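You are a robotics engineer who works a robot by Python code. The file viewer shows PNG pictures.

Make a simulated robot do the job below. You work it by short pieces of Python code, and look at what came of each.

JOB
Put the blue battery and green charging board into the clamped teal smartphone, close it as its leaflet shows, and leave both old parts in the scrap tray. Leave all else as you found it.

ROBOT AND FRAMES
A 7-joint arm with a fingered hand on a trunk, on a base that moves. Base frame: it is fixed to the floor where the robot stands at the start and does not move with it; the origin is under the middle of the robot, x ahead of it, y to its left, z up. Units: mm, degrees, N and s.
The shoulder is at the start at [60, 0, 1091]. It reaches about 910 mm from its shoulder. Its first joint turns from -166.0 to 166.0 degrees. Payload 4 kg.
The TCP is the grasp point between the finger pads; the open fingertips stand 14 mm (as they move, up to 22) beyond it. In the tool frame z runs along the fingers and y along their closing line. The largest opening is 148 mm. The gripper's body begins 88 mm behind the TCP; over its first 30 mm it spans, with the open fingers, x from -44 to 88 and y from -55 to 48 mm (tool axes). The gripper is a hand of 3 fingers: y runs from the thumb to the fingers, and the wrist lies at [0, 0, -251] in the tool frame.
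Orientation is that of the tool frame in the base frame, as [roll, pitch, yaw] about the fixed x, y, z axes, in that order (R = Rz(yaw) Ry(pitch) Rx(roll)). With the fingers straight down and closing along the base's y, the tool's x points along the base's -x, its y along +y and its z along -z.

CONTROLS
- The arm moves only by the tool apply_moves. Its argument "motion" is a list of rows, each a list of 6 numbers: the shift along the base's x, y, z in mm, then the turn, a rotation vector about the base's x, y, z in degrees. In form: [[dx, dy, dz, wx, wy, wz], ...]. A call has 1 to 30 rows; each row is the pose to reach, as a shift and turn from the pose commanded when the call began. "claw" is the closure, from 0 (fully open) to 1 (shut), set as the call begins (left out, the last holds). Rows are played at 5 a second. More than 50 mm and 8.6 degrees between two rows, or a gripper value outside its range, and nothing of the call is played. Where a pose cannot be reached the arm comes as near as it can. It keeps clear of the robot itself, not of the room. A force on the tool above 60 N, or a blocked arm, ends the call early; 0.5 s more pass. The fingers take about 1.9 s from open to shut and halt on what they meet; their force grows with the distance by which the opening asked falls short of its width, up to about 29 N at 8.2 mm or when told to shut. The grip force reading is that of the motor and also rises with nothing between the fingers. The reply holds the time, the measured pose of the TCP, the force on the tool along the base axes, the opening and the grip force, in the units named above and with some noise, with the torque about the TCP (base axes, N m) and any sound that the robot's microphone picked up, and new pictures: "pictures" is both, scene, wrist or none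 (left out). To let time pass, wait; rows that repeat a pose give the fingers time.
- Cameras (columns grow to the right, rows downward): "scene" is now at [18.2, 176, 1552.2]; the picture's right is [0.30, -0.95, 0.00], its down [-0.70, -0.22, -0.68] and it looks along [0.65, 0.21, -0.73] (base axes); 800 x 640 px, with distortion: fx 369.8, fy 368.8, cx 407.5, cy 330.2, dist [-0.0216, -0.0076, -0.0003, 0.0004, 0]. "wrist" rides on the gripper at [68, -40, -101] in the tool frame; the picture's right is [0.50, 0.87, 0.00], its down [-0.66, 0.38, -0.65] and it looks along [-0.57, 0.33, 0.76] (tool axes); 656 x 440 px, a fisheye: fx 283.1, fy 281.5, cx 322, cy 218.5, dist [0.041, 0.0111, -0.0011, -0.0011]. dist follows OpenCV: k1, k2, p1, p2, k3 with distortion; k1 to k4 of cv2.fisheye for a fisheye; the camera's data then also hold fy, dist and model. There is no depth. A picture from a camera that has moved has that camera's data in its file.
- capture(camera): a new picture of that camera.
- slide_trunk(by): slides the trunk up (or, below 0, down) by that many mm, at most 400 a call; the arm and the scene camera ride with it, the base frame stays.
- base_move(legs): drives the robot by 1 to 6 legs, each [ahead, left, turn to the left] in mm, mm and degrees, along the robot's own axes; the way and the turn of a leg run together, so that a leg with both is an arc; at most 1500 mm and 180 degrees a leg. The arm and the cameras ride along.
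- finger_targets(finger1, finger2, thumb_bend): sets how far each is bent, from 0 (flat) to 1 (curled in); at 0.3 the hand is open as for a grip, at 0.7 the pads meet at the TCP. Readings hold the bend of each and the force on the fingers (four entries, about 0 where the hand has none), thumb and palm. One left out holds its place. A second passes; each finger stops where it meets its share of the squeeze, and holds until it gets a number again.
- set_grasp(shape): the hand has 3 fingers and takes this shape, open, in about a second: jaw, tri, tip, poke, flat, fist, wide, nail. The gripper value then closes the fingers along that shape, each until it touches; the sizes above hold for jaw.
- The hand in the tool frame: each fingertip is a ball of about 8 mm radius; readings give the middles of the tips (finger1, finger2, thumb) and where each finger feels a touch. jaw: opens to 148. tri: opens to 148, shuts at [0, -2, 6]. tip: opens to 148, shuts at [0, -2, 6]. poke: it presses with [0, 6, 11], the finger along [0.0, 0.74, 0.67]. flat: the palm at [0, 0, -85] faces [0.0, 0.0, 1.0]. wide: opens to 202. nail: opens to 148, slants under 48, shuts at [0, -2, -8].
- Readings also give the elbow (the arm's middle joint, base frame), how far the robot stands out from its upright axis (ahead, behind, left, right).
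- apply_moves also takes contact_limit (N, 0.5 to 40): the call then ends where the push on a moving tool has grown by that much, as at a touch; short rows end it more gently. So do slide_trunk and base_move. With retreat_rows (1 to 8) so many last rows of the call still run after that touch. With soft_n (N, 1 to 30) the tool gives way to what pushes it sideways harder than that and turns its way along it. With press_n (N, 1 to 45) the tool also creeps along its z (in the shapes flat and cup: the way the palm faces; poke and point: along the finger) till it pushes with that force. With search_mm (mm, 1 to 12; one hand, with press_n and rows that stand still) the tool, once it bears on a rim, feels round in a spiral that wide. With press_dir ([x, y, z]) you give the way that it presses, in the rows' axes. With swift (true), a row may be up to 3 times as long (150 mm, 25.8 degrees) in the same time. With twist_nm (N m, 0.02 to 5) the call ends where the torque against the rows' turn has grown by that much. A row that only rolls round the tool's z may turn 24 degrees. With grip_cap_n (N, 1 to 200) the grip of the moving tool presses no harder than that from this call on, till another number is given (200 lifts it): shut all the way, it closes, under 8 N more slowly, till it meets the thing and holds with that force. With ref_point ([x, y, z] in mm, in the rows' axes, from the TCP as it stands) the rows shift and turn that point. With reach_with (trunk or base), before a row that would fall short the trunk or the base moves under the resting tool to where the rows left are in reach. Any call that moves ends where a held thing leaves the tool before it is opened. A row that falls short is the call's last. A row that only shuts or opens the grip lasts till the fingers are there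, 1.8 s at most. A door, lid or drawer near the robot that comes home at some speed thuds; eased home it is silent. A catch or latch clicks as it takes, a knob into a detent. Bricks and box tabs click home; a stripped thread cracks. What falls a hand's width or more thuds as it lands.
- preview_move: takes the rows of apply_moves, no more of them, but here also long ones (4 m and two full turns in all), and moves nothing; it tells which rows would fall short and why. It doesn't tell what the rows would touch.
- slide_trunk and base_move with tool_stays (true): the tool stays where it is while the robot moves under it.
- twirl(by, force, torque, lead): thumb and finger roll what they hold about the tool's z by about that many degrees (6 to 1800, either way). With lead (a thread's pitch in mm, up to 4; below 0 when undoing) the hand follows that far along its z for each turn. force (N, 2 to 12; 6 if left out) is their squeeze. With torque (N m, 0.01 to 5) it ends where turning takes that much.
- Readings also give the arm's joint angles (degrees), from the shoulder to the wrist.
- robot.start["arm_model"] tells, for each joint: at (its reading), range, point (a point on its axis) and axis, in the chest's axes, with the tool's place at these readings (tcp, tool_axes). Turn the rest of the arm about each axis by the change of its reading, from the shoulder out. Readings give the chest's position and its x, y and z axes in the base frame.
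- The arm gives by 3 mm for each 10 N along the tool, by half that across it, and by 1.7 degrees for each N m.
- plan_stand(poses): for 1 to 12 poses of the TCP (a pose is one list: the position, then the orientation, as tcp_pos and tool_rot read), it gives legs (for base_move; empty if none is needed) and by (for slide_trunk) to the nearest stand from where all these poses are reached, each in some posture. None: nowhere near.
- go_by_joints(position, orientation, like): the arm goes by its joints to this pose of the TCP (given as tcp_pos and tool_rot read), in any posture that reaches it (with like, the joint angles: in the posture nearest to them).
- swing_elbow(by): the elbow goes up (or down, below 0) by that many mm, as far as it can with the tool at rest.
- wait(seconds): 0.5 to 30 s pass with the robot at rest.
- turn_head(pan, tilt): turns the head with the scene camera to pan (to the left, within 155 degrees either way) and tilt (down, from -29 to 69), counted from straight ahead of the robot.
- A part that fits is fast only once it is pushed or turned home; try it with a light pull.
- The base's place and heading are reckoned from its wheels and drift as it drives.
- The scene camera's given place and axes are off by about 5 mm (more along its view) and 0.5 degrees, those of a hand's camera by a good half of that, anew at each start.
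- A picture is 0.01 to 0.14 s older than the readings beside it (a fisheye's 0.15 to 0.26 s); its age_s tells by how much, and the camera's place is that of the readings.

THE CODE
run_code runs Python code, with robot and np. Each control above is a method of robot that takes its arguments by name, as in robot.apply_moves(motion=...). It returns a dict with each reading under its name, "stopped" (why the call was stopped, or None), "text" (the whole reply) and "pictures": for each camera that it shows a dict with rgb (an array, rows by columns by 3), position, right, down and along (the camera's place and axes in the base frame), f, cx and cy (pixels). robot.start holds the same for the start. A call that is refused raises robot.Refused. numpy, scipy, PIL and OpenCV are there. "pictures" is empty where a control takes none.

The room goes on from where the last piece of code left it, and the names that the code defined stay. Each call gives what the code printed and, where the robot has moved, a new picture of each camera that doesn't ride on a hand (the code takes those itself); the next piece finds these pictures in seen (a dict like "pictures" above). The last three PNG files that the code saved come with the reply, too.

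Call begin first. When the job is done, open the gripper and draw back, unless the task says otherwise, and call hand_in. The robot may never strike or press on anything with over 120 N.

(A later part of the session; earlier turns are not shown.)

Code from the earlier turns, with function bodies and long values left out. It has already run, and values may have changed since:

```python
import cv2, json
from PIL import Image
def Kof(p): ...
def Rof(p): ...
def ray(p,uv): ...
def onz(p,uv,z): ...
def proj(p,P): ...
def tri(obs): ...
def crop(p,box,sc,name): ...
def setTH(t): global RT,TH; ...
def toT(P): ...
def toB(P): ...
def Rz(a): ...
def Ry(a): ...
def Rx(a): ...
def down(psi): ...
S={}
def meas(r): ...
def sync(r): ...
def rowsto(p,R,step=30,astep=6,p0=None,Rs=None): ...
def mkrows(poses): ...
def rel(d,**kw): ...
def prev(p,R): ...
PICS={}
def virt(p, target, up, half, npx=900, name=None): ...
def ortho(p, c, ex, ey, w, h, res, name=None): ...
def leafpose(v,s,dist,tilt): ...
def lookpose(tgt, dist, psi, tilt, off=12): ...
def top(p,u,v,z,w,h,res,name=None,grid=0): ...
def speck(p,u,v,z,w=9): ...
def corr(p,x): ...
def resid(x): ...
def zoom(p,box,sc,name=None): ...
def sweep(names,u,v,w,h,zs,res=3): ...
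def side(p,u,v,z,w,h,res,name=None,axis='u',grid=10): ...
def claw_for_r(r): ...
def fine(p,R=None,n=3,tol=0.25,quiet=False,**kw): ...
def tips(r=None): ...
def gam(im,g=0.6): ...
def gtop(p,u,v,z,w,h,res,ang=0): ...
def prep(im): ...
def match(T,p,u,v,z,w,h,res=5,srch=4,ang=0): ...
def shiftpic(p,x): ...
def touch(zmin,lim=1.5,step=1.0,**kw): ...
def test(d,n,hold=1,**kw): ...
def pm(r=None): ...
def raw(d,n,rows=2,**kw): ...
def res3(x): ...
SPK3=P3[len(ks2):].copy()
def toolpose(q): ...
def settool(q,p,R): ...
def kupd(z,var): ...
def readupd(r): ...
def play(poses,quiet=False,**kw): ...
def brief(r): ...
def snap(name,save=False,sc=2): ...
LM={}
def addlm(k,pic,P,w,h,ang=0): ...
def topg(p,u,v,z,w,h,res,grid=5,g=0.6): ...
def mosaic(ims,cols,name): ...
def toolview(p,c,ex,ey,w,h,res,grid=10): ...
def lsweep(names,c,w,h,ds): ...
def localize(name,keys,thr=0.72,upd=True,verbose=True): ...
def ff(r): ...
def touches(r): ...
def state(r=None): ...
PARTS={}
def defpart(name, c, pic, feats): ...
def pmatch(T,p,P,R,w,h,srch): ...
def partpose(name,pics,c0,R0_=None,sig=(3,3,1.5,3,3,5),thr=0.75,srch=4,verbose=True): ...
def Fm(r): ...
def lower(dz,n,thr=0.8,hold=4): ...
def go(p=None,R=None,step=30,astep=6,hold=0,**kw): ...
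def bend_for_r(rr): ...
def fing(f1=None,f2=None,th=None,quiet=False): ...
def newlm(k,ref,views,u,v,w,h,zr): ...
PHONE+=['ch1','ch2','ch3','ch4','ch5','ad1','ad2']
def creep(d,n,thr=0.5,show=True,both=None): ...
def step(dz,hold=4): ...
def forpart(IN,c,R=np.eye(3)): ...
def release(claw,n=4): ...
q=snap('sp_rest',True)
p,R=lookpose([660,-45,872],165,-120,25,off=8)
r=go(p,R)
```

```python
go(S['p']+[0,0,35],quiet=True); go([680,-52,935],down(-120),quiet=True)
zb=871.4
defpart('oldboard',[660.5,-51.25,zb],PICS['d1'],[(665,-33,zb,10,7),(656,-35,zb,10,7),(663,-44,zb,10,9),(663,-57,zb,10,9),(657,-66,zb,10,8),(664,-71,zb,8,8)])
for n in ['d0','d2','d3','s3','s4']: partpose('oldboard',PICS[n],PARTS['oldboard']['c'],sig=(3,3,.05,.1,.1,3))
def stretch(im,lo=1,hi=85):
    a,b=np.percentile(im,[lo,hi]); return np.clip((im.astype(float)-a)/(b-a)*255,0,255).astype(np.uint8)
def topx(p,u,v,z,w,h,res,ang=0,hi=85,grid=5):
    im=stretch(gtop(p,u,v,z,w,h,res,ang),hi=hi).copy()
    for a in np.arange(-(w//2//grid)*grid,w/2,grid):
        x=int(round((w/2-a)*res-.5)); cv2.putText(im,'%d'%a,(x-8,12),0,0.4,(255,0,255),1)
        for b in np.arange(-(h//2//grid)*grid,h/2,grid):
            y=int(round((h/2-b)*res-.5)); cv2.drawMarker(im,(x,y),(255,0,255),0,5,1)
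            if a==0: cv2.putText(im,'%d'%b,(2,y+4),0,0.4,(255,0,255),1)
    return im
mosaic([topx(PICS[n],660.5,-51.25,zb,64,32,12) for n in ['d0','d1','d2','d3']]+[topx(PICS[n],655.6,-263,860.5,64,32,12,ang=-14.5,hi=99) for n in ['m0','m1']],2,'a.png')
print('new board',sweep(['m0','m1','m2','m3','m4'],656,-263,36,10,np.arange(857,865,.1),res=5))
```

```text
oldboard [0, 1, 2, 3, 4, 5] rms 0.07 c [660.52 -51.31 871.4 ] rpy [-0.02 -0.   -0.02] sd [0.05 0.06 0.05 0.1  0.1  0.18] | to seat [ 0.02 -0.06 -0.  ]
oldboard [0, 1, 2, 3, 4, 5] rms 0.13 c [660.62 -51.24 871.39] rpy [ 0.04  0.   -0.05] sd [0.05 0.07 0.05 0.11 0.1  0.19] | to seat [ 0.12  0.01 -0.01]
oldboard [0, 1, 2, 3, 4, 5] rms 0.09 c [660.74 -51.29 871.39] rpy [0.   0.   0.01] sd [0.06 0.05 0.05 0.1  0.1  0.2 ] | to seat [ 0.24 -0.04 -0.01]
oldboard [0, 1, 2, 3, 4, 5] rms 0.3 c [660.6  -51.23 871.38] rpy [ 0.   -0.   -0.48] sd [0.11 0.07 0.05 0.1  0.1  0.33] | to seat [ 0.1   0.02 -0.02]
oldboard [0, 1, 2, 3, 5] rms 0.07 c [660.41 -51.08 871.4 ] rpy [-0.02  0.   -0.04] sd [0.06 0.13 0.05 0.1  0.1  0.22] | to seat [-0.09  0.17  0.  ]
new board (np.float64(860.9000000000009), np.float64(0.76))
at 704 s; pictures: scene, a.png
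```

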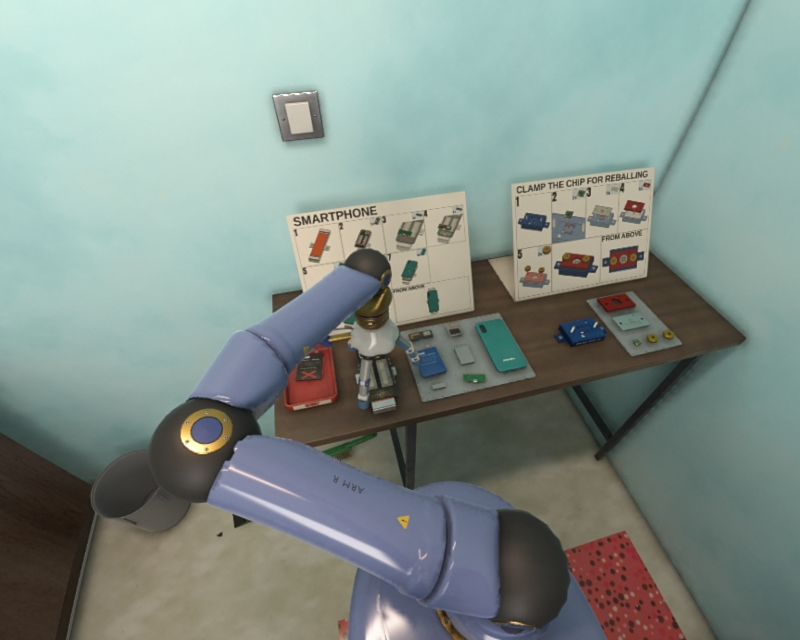

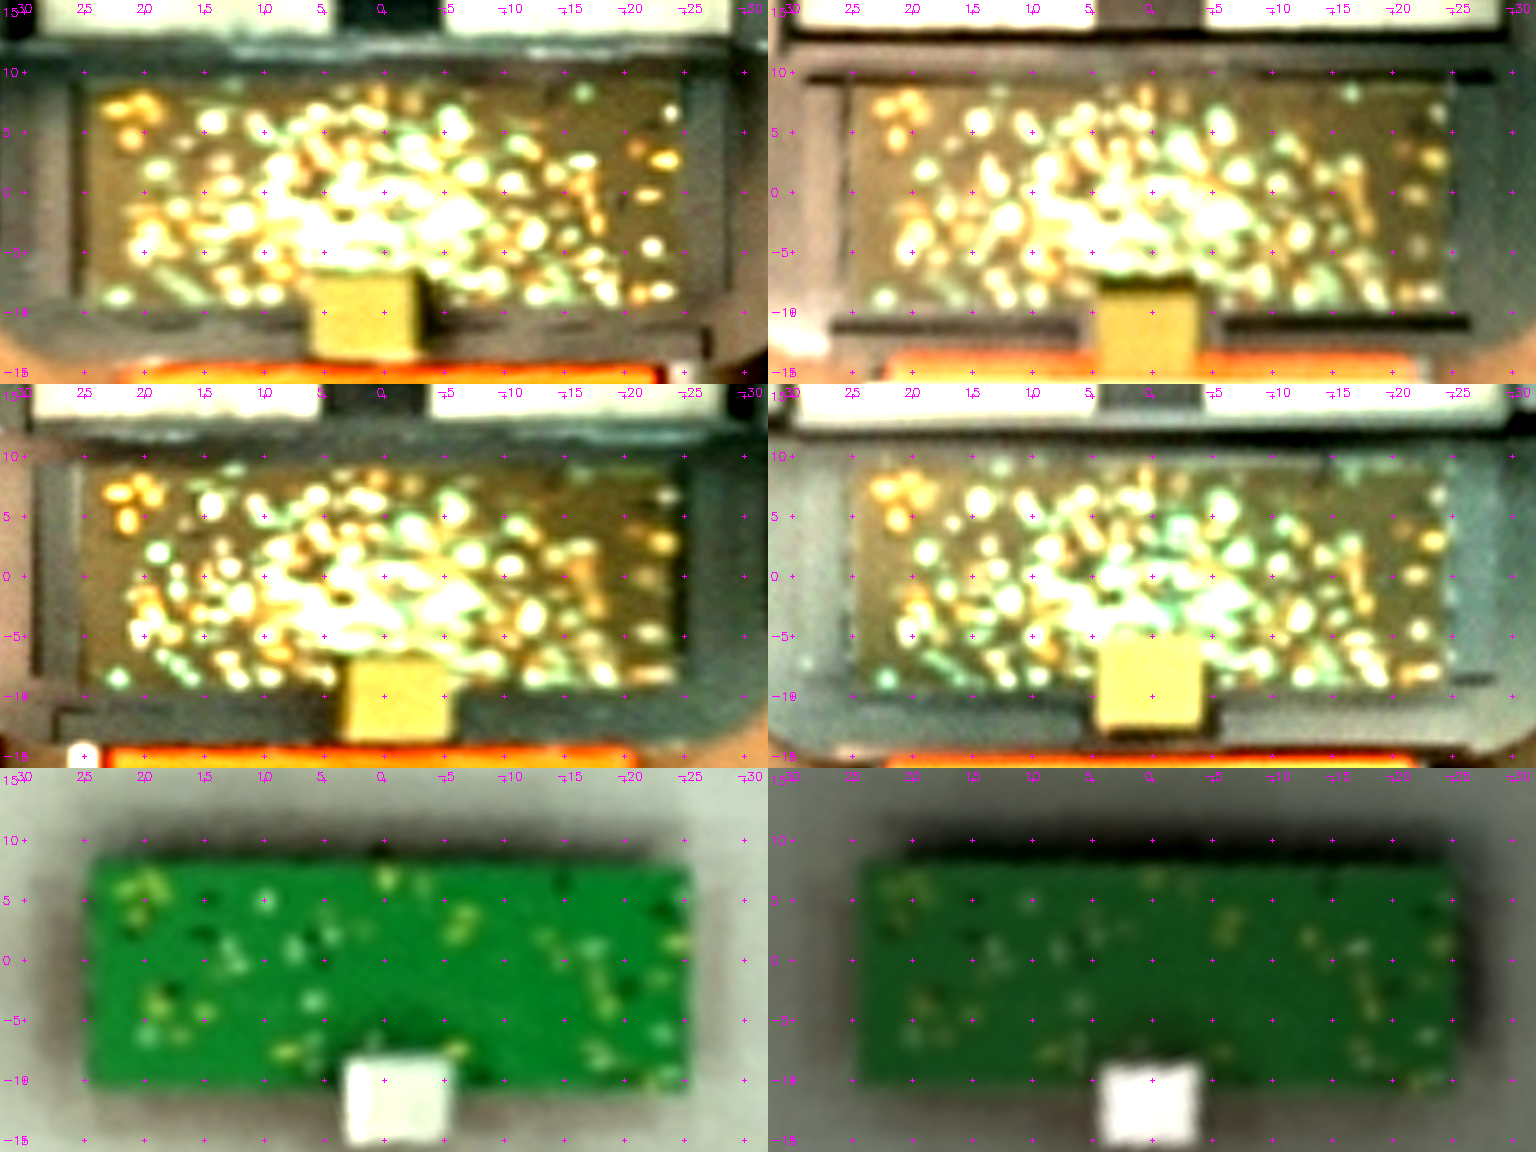

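```python
SEAT_BOARD=np.array([660.5,-51.15,871.4])
robot.set_grasp(shape='nail')
r=go([651.5,-51.1,890],down(-90),claw=claw_for_r(15),grip_cap_n=5,hold=8); robot.wait(seconds=1.5)
snap('x'); localize('x',PHONE)
go([651.5,-51.1,877],down(-90),step=3,quiet=True)
snap('x'); localize('x',PHONE); state()
go([651.5,-51.1,873.5],down(-90),step=3,quiet=True)
r=creep([0,0,-0.3],14,thr=0.5); state()
snap('x',True);
```

```text
est [651.8 -50.8 890.3] read [652.7 -50.1 891. ] rpy [ -0.1  -0.1 -90. ] F [-0.  -0.2 -0. ] gap 15.7 grip 0.0 ff [0.0, 0.0, 0.1] | stop: -
loc x 5 rms 0.11 dx [ 0.53  0.64 -1.    0.14  0.02 -0.01] tool [652.65 -51.35 890.18] [ -0.01   0.06 -90.03] est [651.81 -50.85 890.27]
loc x 4 rms 0.1 dx [ 0.19  1.15 -0.97  0.09 -0.01  0.02] tool [651.26 -51.54 877.37] [ -0.03  -0.09 -90.11] est [651.51 -51.03 877.04]
 tips [[659.3, -37.8, 885.7], [658.0, -64.5, 885.0], [637.1, -51.3, 885.4]] 
 touch None tool tips [[13.4, 7.9, -8.6], [-13.3, 6.6, -7.8], [-0.1, -14.3, -8.2]]
[651.45 -51.03 873.19] [0.  0.1 0. ] [-0.6 -0.1 -0.1] None 
[651.45 -51.03 872.89] [0.  0.  0.1] [-0.  -0.1  0.2] None 
[651.47 -51.   872.55] [0.  0.1 0. ] [ 0.1  0.6 -0.2] None 
[651.51 -50.99 872.23] [0.6 0.4 0.1] [ 0.2 -0.2  1.5] [[658.4, -38.2, 871.3], [658.5, -64.1, 872.6], None] 
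 tips [[659.4, -37.6, 880.8], [658.1, -64.3, 880.0], [637.2, -51.1, 880.4]] 
 touch [[658.4, -38.2, 871.3], [658.5, -64.1, 872.6], None] tool tips [[13.4, 7.9, -8.6], [-13.3, 6.6, -7.8], [-0.1, -14.3, -8.2]]
at 716 s; pictures: scene, x.png
```

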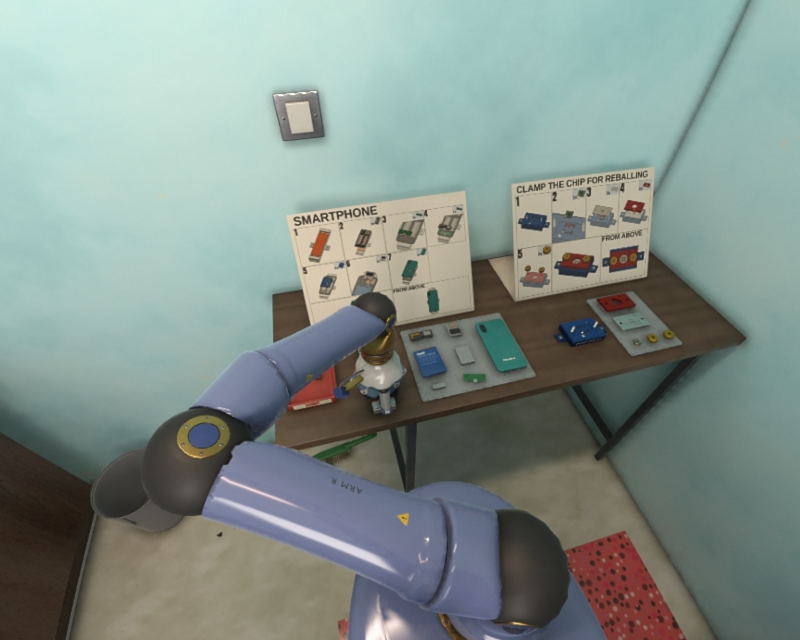

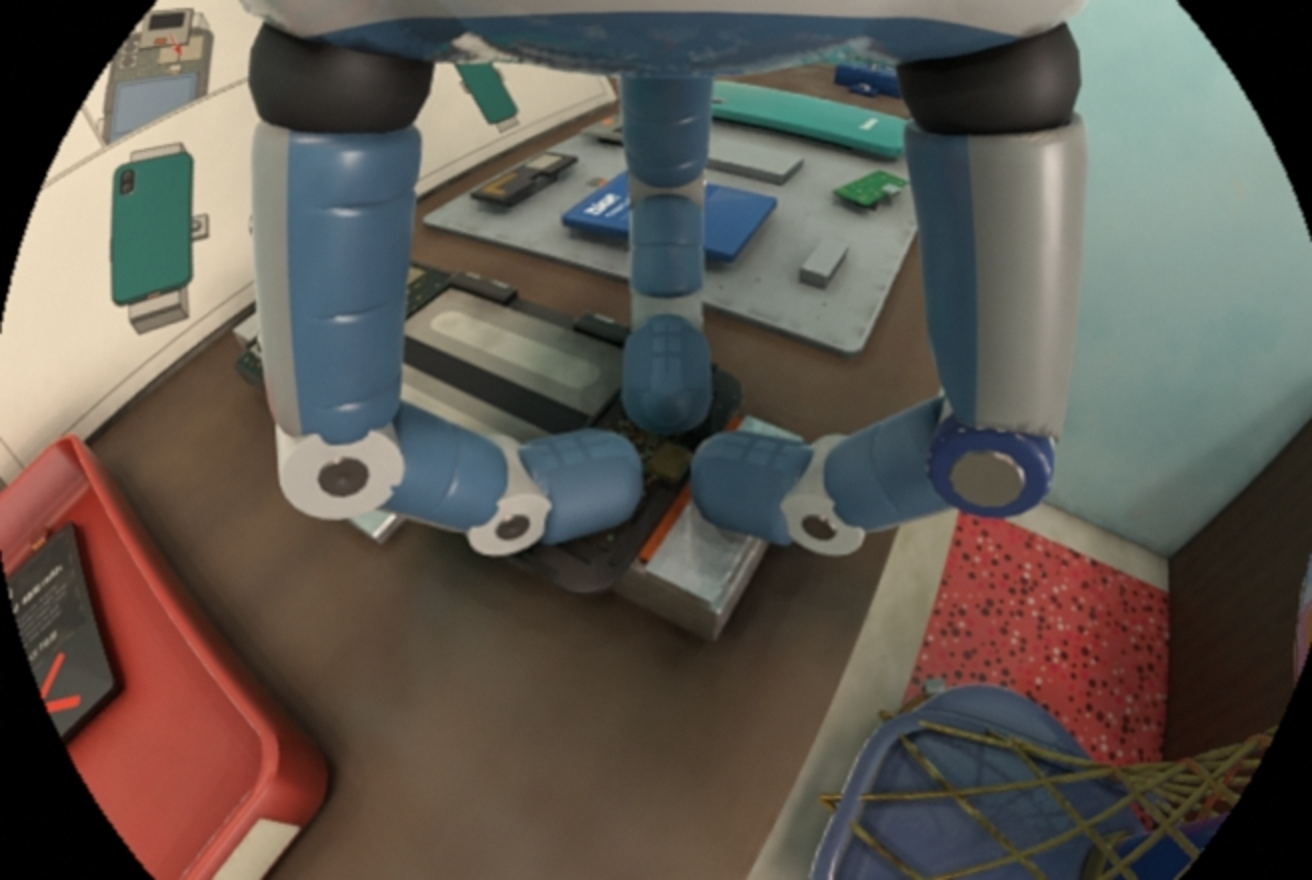

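```python
r=go(claw=1.0,grip_cap_n=5,hold=8); state()
r,h,st=step(0)
snap('x',True);
```

```text
est [651.5 -51.  872.2] read [652.  -50.8 872.7] rpy [ -0.1  -0.1 -90.1] F [0.7 0.5 2.1] gap 4.7 grip 5.2 ff [4.0, 5.4, 4.2] | stop: -
 tips [[656.1, -41.9, 880.7], [657.9, -60.1, 880.4], [641.5, -51.4, 880.1]] 
 touch [[655.1, -47.7, 873.9], [654.4, -55.8, 874.5], [647.6, -50.1, 873.7]] tool tips [[9.1, 4.6, -8.5], [-9.1, 6.4, -8.2], [-0.4, -10.0, -7.9]]
[651.54 -50.98 872.22] [4.1 5.4 4.1] g 5.1 F [0.7 0.7 2.4] [[654.3, -47.3, 874.3], [654.0, -56.4, 874.5], [647.1, -49.8, 873.7]] [-8.5 -8.2 -7.9] []
at 720 s; pictures: scene, x.png
```

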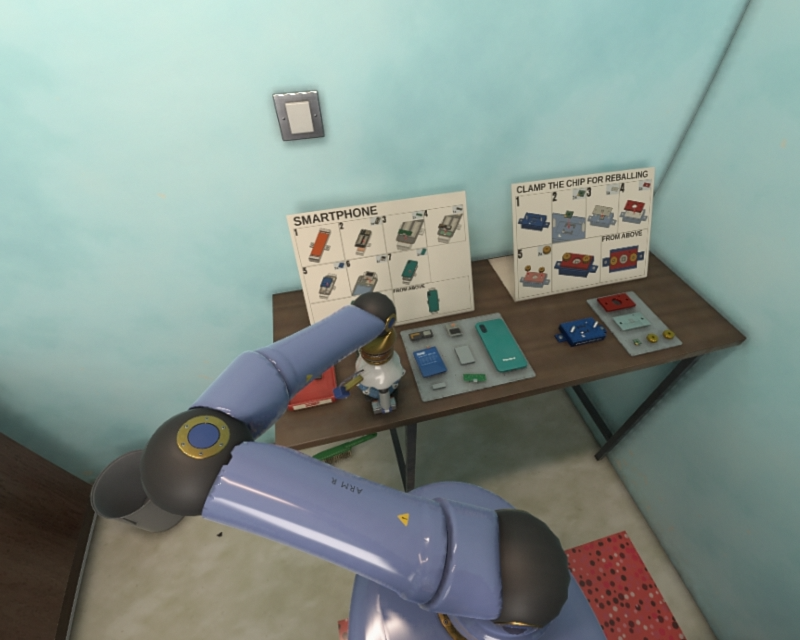

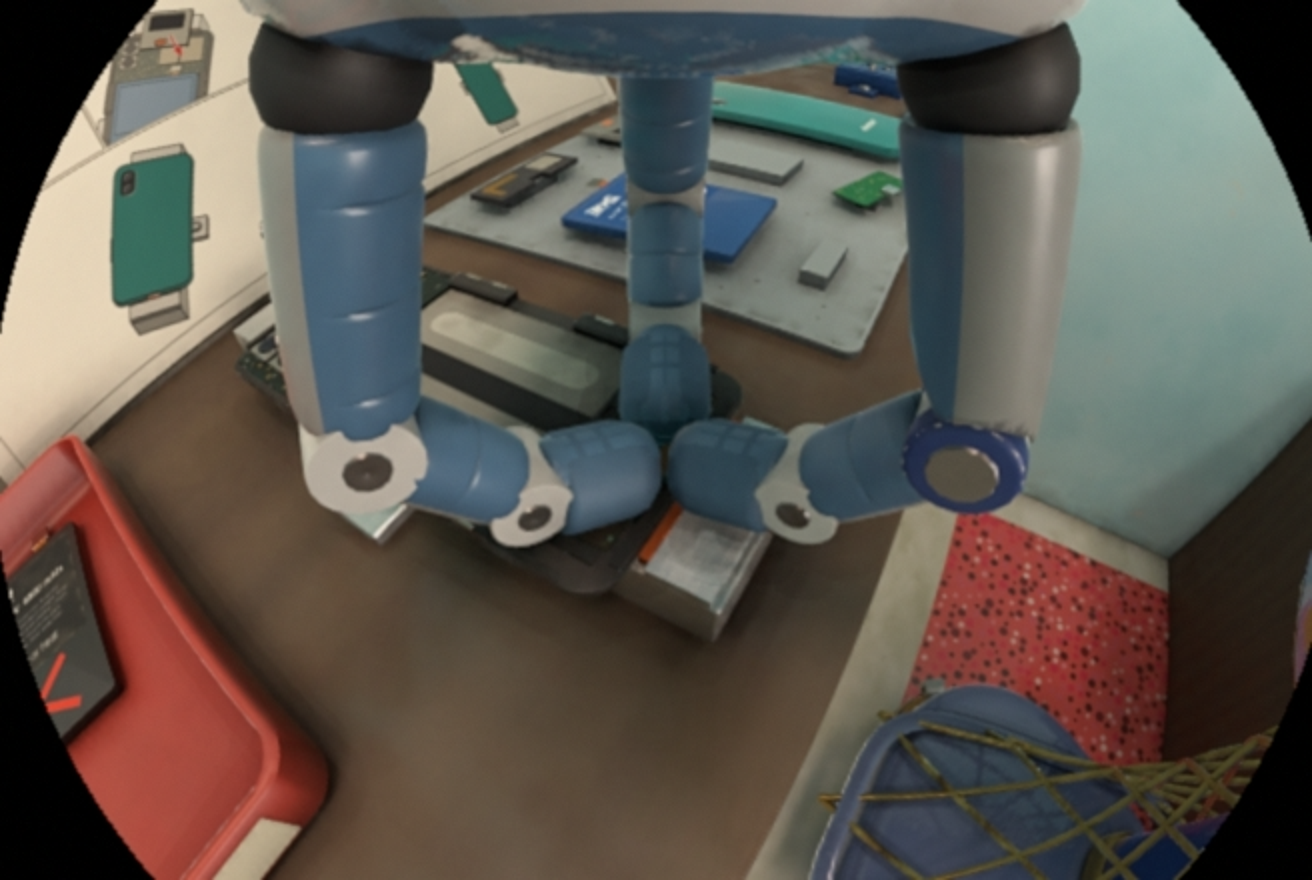

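```python
r,h,st=step(-0.6)
r=go(grip_cap_n=10,hold=5); state()
for i in range(9):
    r,h,st=step(0.7)
    if h or st or ff(r).max()<1: break
snap('x',True);
```

```text
[651.54 -50.98 871.62] [4.3 5.2 3.8] g 4.6 F [0.8 0.4 2.1] [[654.6, -47.0, 874.3], [654.9, -56.2, 873.9], [646.8, -50.2, 872.2]] [-8.5 -8.2 -7.9] [] 
est [651.5 -51.  871.6] read [652.1 -50.7 872.7] rpy [ -0.1  -0.2 -90. ] F [0.8 0.7 2.3] gap 5.0 grip 9.7 ff [7.8, 8.8, 8.2] | stop: -
 tips [[656.1, -41.9, 880.1], [657.9, -60.1, 879.8], [641.5, -51.4, 879.5]] 
 touch [[653.8, -46.3, 873.3], [654.9, -55.7, 873.2], [646.7, -51.4, 873.1]] tool tips [[9.1, 4.6, -8.5], [-9.1, 6.4, -8.2], [-0.4, -10.0, -7.9]]
[651.54 -50.98 872.32] [7.3 8.4 8.5] g 10.1 F [0.3 0.3 1.5] [[654.9, -46.2, 874.2], [654.6, -56.1, 873.8], [646.7, -50.9, 873.5]] [-8.5 -8.6 -7.9] [] 
[651.5  -50.91 873.04] [6.7 7.8 8. ] g 9.7 F [ 0.1 -0.3 -1.5] [[654.7, -47.4, 873.3], [654.6, -56.4, 874.0], [646.1, -49.8, 874.4]] [-8.5 -8.1 -7.9] [] 
[651.5  -50.91 873.74] [6.7 7.9 8.1] g 9.9 F [-0.4 -0.7 -1.8] [[654.2, -47.2, 875.2], [654.2, -56.3, 874.8], [646.9, -51.0, 874.6]] [-8.5 -8.1 -7.9] [] 
[651.51 -50.91 874.45] [7.5 8.4 7.8] g 10.4 F [-0.1 -0.   0. ] [[654.5, -47.0, 875.9], [654.0, -56.0, 875.5], [647.1, -52.5, 875.4]] [-8.8 -8.  -7.9] ['heard: pop']
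at 726 s; pictures: scene, x.png
```

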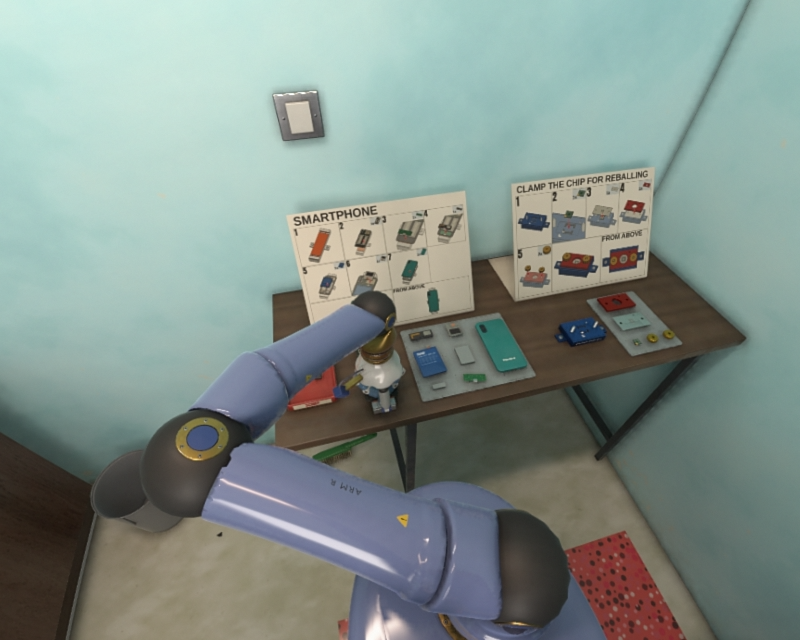

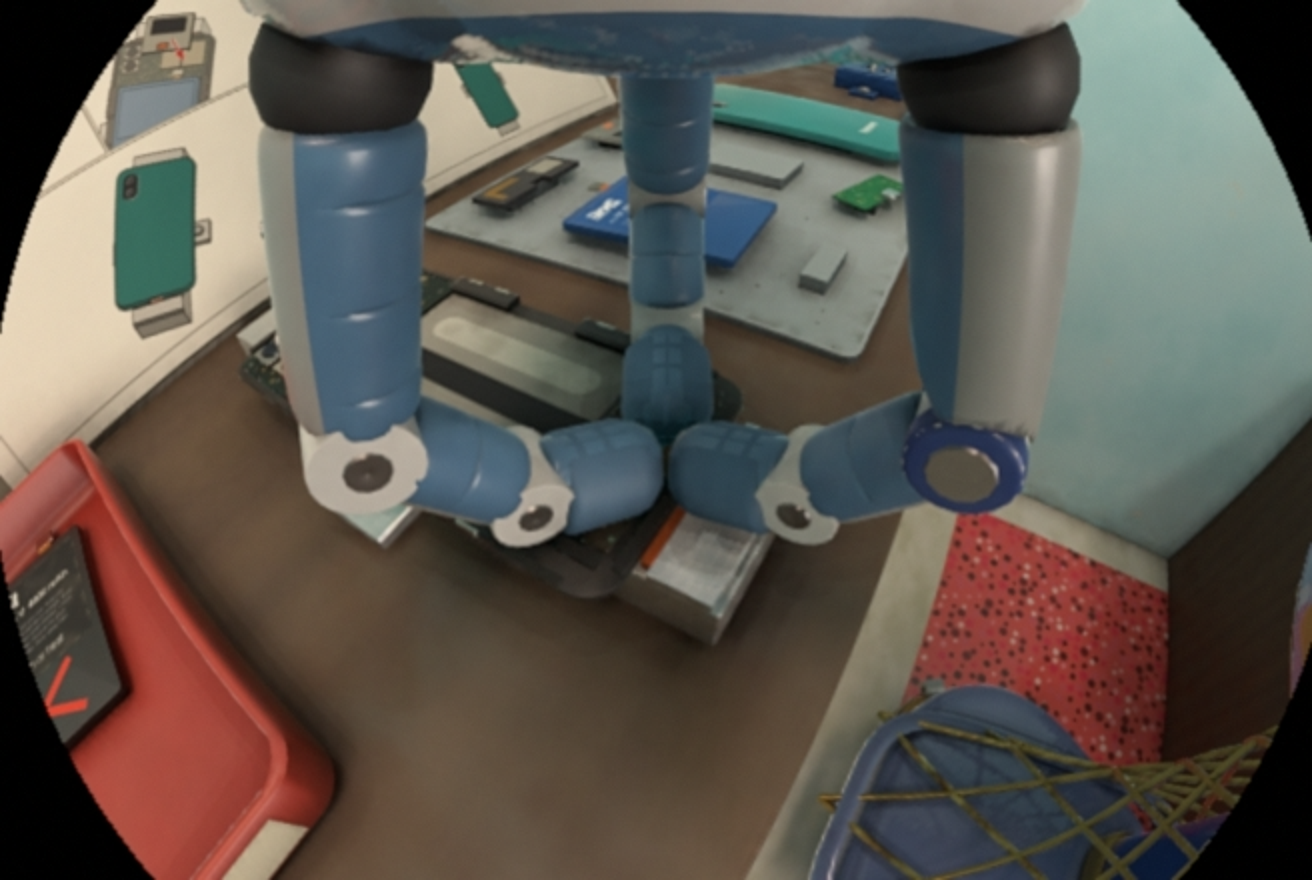

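```python
r=go(grip_cap_n=6,hold=2,quiet=True)
r=rel([0,0,15],step=2,hold=1); state()
snap('x',True)
go([670,-30,910],down(-120),step=10,astep=4,quiet=True)
go([695,40,910],down(-200),step=10,astep=4,quiet=True)
r=go([712,96,900],down(-270),step=10,astep=4); state(); print(r['joint angles'])
q=snap('y',True)
Image.fromarray(topg(q,750,96,857,130,190,4,g=1,grid=10)).save('a.png')
```

```text
est [651.4 -51.  889.3] read [650.7 -52.  888.2] rpy [  0.   -0.1 -90. ] F [-0.1  0.  -0.2] gap 4.6 grip 6.0 ff [4.5, 5.4, 4.9] | stop: -
 tips [[656.5, -42.4, 898.3], [656.6, -59.8, 897.5], [641.1, -50.6, 897.4]] 
 touch [[653.6, -46.5, 890.0], [653.4, -56.3, 890.5], [647.2, -49.4, 890.4]] tool tips [[8.6, 5.1, -9.0], [-8.8, 5.2, -8.2], [0.4, -10.3, -8.1]]
est [711.3  96.  901.1] read [710.8  96.  902. ] rpy [-0.1 -0.  89.9] F [ 0.1 -0.1 -0.6] gap 4.1 grip 6.2 ff [4.1, 5.2, 6.0] | stop: -
 tips [[705.9, 87.5, 909.4], [706.3, 105.8, 910.5], [721.6, 95.6, 909.2]] 
 touch [[709.9, 91.0, 902.7], [708.5, 99.7, 902.6], [716.8, 95.7, 903.3]] tool tips [[8.5, 5.4, -8.3], [-9.8, 5.0, -9.4], [0.4, -10.3, -8.1]]
[-73.7, 82.1, -92.8, 96.0, 81.9, 91.9, 158.4]
at 741 s; pictures: scene, x.png, y.png, a.png
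```

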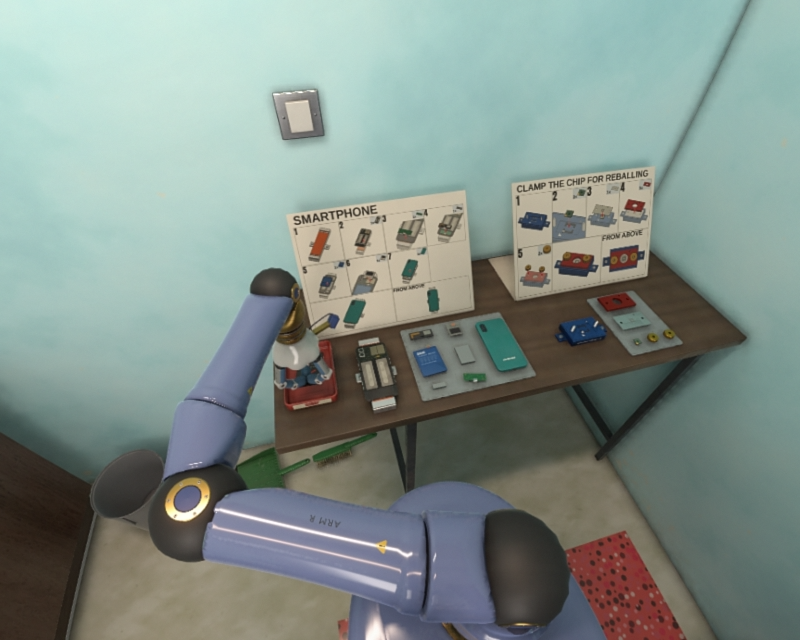

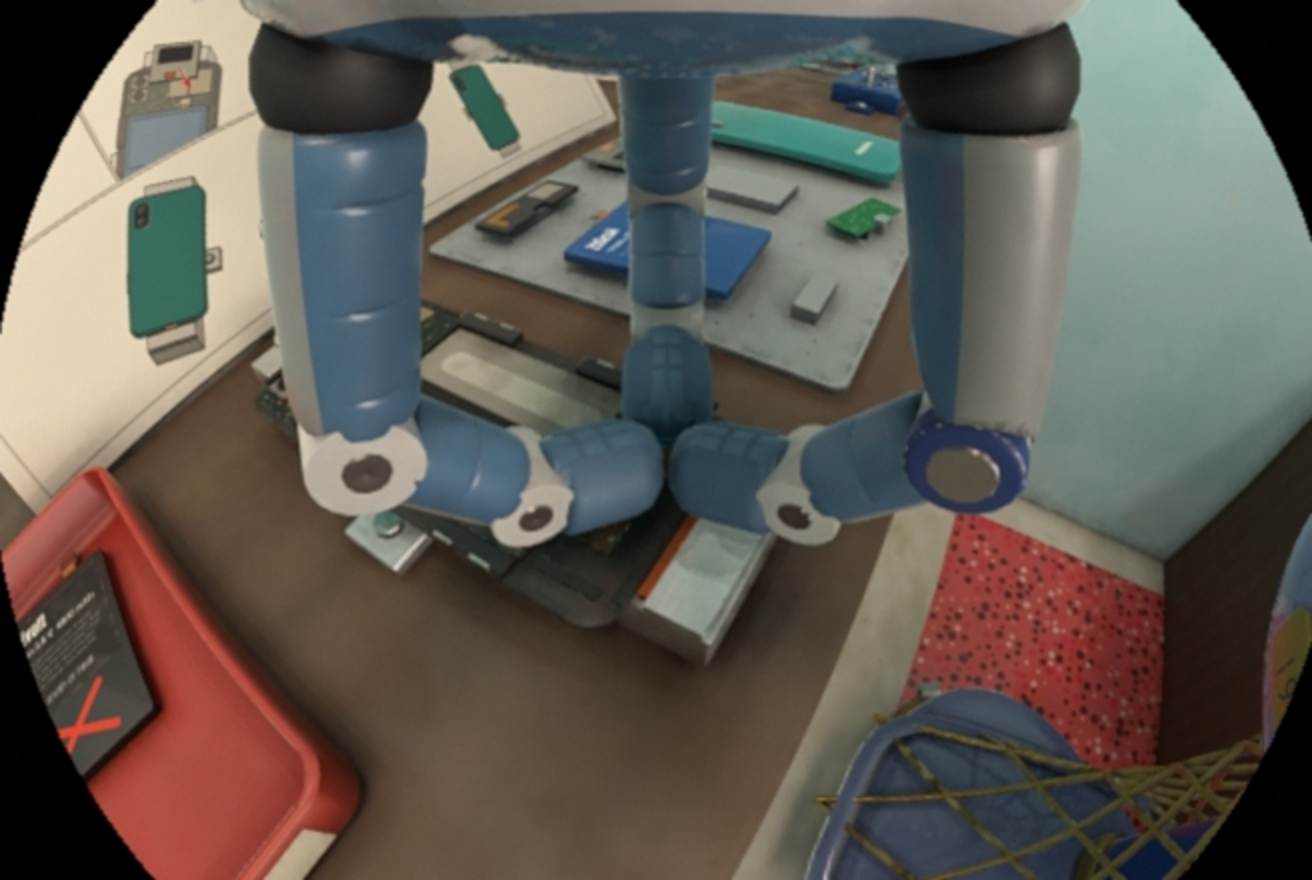

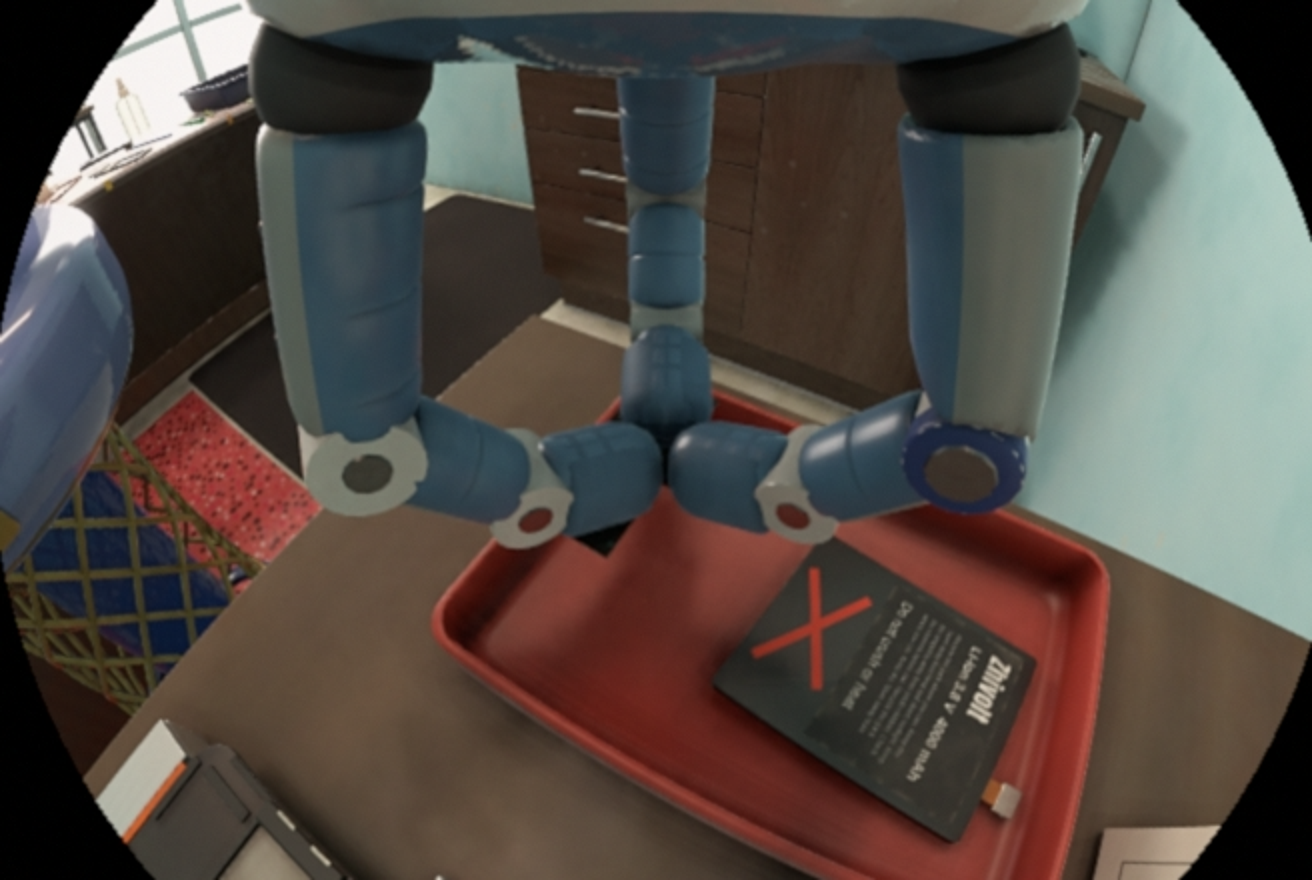

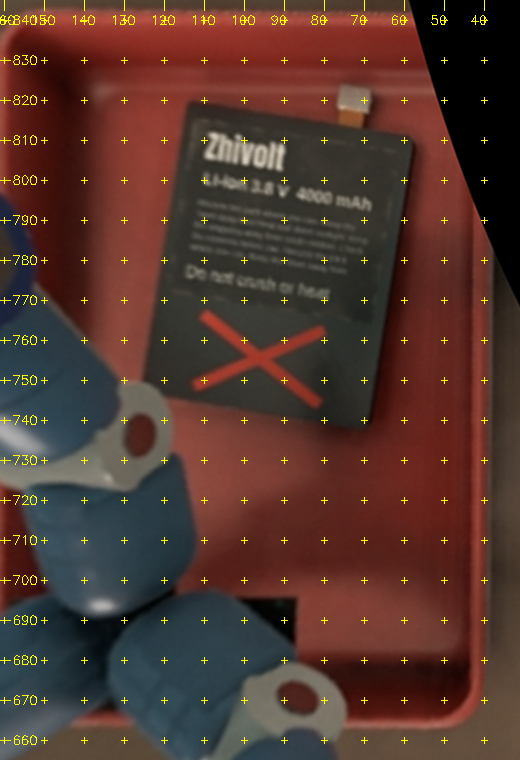

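```python
go([714,96,868],step=5,quiet=True,contact_limit=3)
r=go([714,96,852],step=1,contact_limit=2); state()
rel([0,0,0.7],quiet=True)
r=release(claw_for_r(16))
r=rel([0,0,45],step=6,quiet=True)
r=go(claw=0.2,hold=6,quiet=True)
q=snap('y',True)
```

```text
est [714.2  96.1 855.4] read [714.6  96.3 855.4] rpy [-0.1  0.  90. ] F [-0.6  0.7  0.9] gap 4.6 grip 4.3 ff [3.0, 3.9, 4.7] | stop: stopped in row 13: the force on the tool changed by as much 
 tips [[708.8, 87.5, 864.1], [708.8, 105.2, 863.7], [724.5, 95.7, 863.5]] 
 touch [[710.9, 91.0, 857.4], [711.7, 100.4, 856.0], [719.3, 96.5, 856.2]] tool tips [[8.6, 5.4, -8.7], [-9.1, 5.4, -8.3], [0.4, -10.3, -8.1]]
est [714.2  95.7 856.7] read [714.2  94.3 857.3] rpy [-0.1  0.  90. ] F [ 0. -0. -0.] gap 15.2 grip 0.0 ff [0.0, 0.0, 0.0] | stop: -
 tips [[707.1, 82.1, 865.2], [706.4, 108.6, 864.9], [729.5, 95.3, 864.9]] 
 touch None tool tips [[13.6, 7.1, -8.5], [-12.9, 7.8, -8.2], [0.4, -15.3, -8.2]]
at 754 s; pictures: scene, y.png
```

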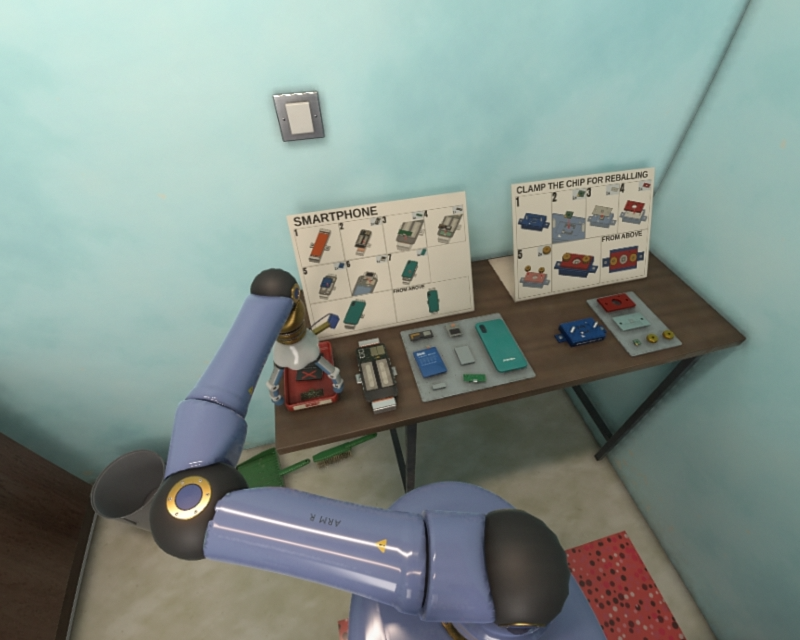

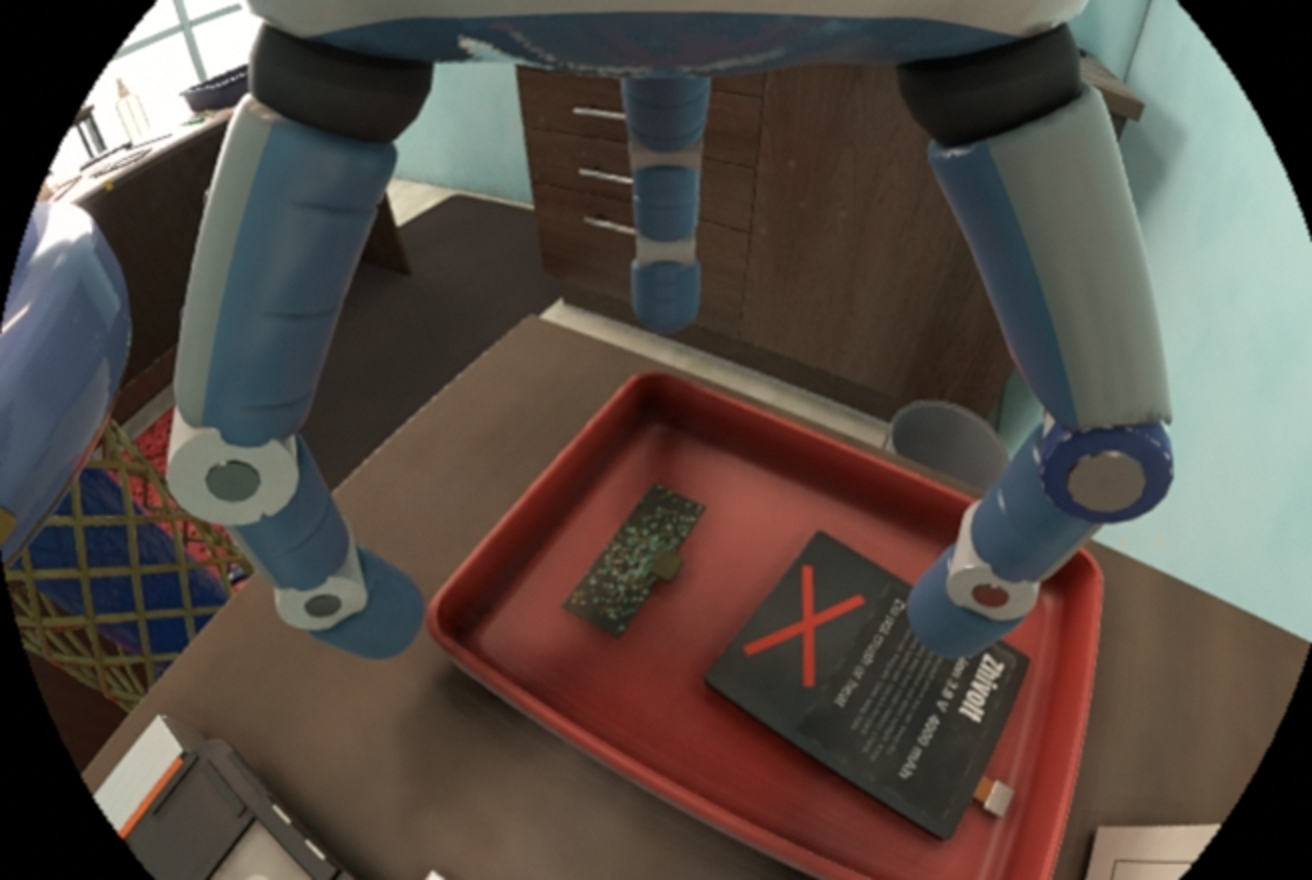

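```python
for i,P in enumerate(SPK3): 
    best=None
    for n in ['m9','m7','m5','m10','m1']:
        o=speck(PICS[n],P[0],P[1],P[2],w=4)
        if o is not None and np.linalg.norm(np.array(o[1])-P)<0.5: best=n;break
    if best: addlm('sp%d'%i,PICS[best],P,6,6)
MAT=[k for k in LM if k.startswith('sp') and k[2].isdigit()]; print(MAT)
go([700,30,915],down(-210),quiet=True)
robot.set_grasp(shape='jaw')
for nm,p,psi in [('e1',[665,-52,896],-210),('e2',[665,-52,896],-120),('e3',[668,-52,896],-30)]:
    go(np.array(p)+[0,0,10],down(psi),quiet=True); go(p,quiet=True); snap(nm); localize(nm,PHONE)
go([668,-150,915],down(-30),quiet=True)
for nm,p,psi in [('n0',[665,-263,892],-44),('n1',[660,-263,892],-134),('n2',[655,-263,892],-224)]:
    go(np.array(p)+[0,0,10],down(psi),quiet=True); go(p,quiet=True); snap(nm); localize(nm,MAT,thr=0.65)
print('new board',sweep(['n0','n1','n2'],656,-263,36,10,np.arange(857,865,.1),res=5))
mosaic([topx(PICS[n],660.5,-51.15,871.3,64,32,12,hi=80) for n in ['e1','e2','e3']]+[topx(PICS[n],654.3,-263.4,860.6,64,32,12,ang=-14.5,hi=99) for n in ['n0','n1','n2']],2,'a.png')
```

```text
code12:11: RuntimeWarning: Mean of empty slice.
  c=im[35:-35,35:-35].reshape(-1,3).mean(0)
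numpy/_core/_methods.py:136: RuntimeWarning: invalid value encountered in divide
  ret = um.true_divide(
['sp0', 'sp1', 'sp2', 'sp3', 'sp4', 'sp5', 'sp6', 'sp7', 'sp8', 'sp9', 'sp10', 'sp11', 'sp12', 'sp13']
loc e1 8 rms 0.1 dx [ 0.38  0.33 -0.46  0.03 -0.06 -0.03] tool [664.75 -52.15 896.04] [ -0.26  -0.02 149.69] est [665.06 -52.15 895.8 ]
loc e2 10 rms 0.48 dx [-0.43 -0.19 -0.57 -0.05 -0.14 -0.09] tool [664.53 -53.03 895.71] [  -0.03    0.04 -120.13] est [665.11 -52.85 896.32]
loc e3 11 rms 0.19 dx [ 0.57 -0.02  0.03 -0.05 -0.1   0.01] tool [668.1  -51.98 895.61] [  0.28   0.13 -29.67] est [667.72 -51.69 895.61]
loc n0 5 rms 0.16 dx [-0.3  -0.31 -0.11 -0.    0.06 -0.1 ] tool [ 664.26 -263.28  890.88] [ -0.28  -0.11 -44.06] est [ 664.78 -262.97  891.7 ]
loc n1 5 rms 0.23 dx [-0.26  0.93 -1.06  0.06  0.02 -0.06] tool [ 659.48 -263.88  891.86] [   0.1    -0.25 -133.85] est [ 660.07 -262.88  892.21]
loc n2 3 rms 0.15 dx [ 1.   -0.15 -0.33 -0.03 -0.04  0.03] tool [ 655.13 -263.76  892.12] [  0.13   0.07 136.12] est [ 655.53 -262.99  892.21]
new board (np.float64(861.1000000000009), np.float64(0.79))
at 782 s; pictures: scene, a.png
```

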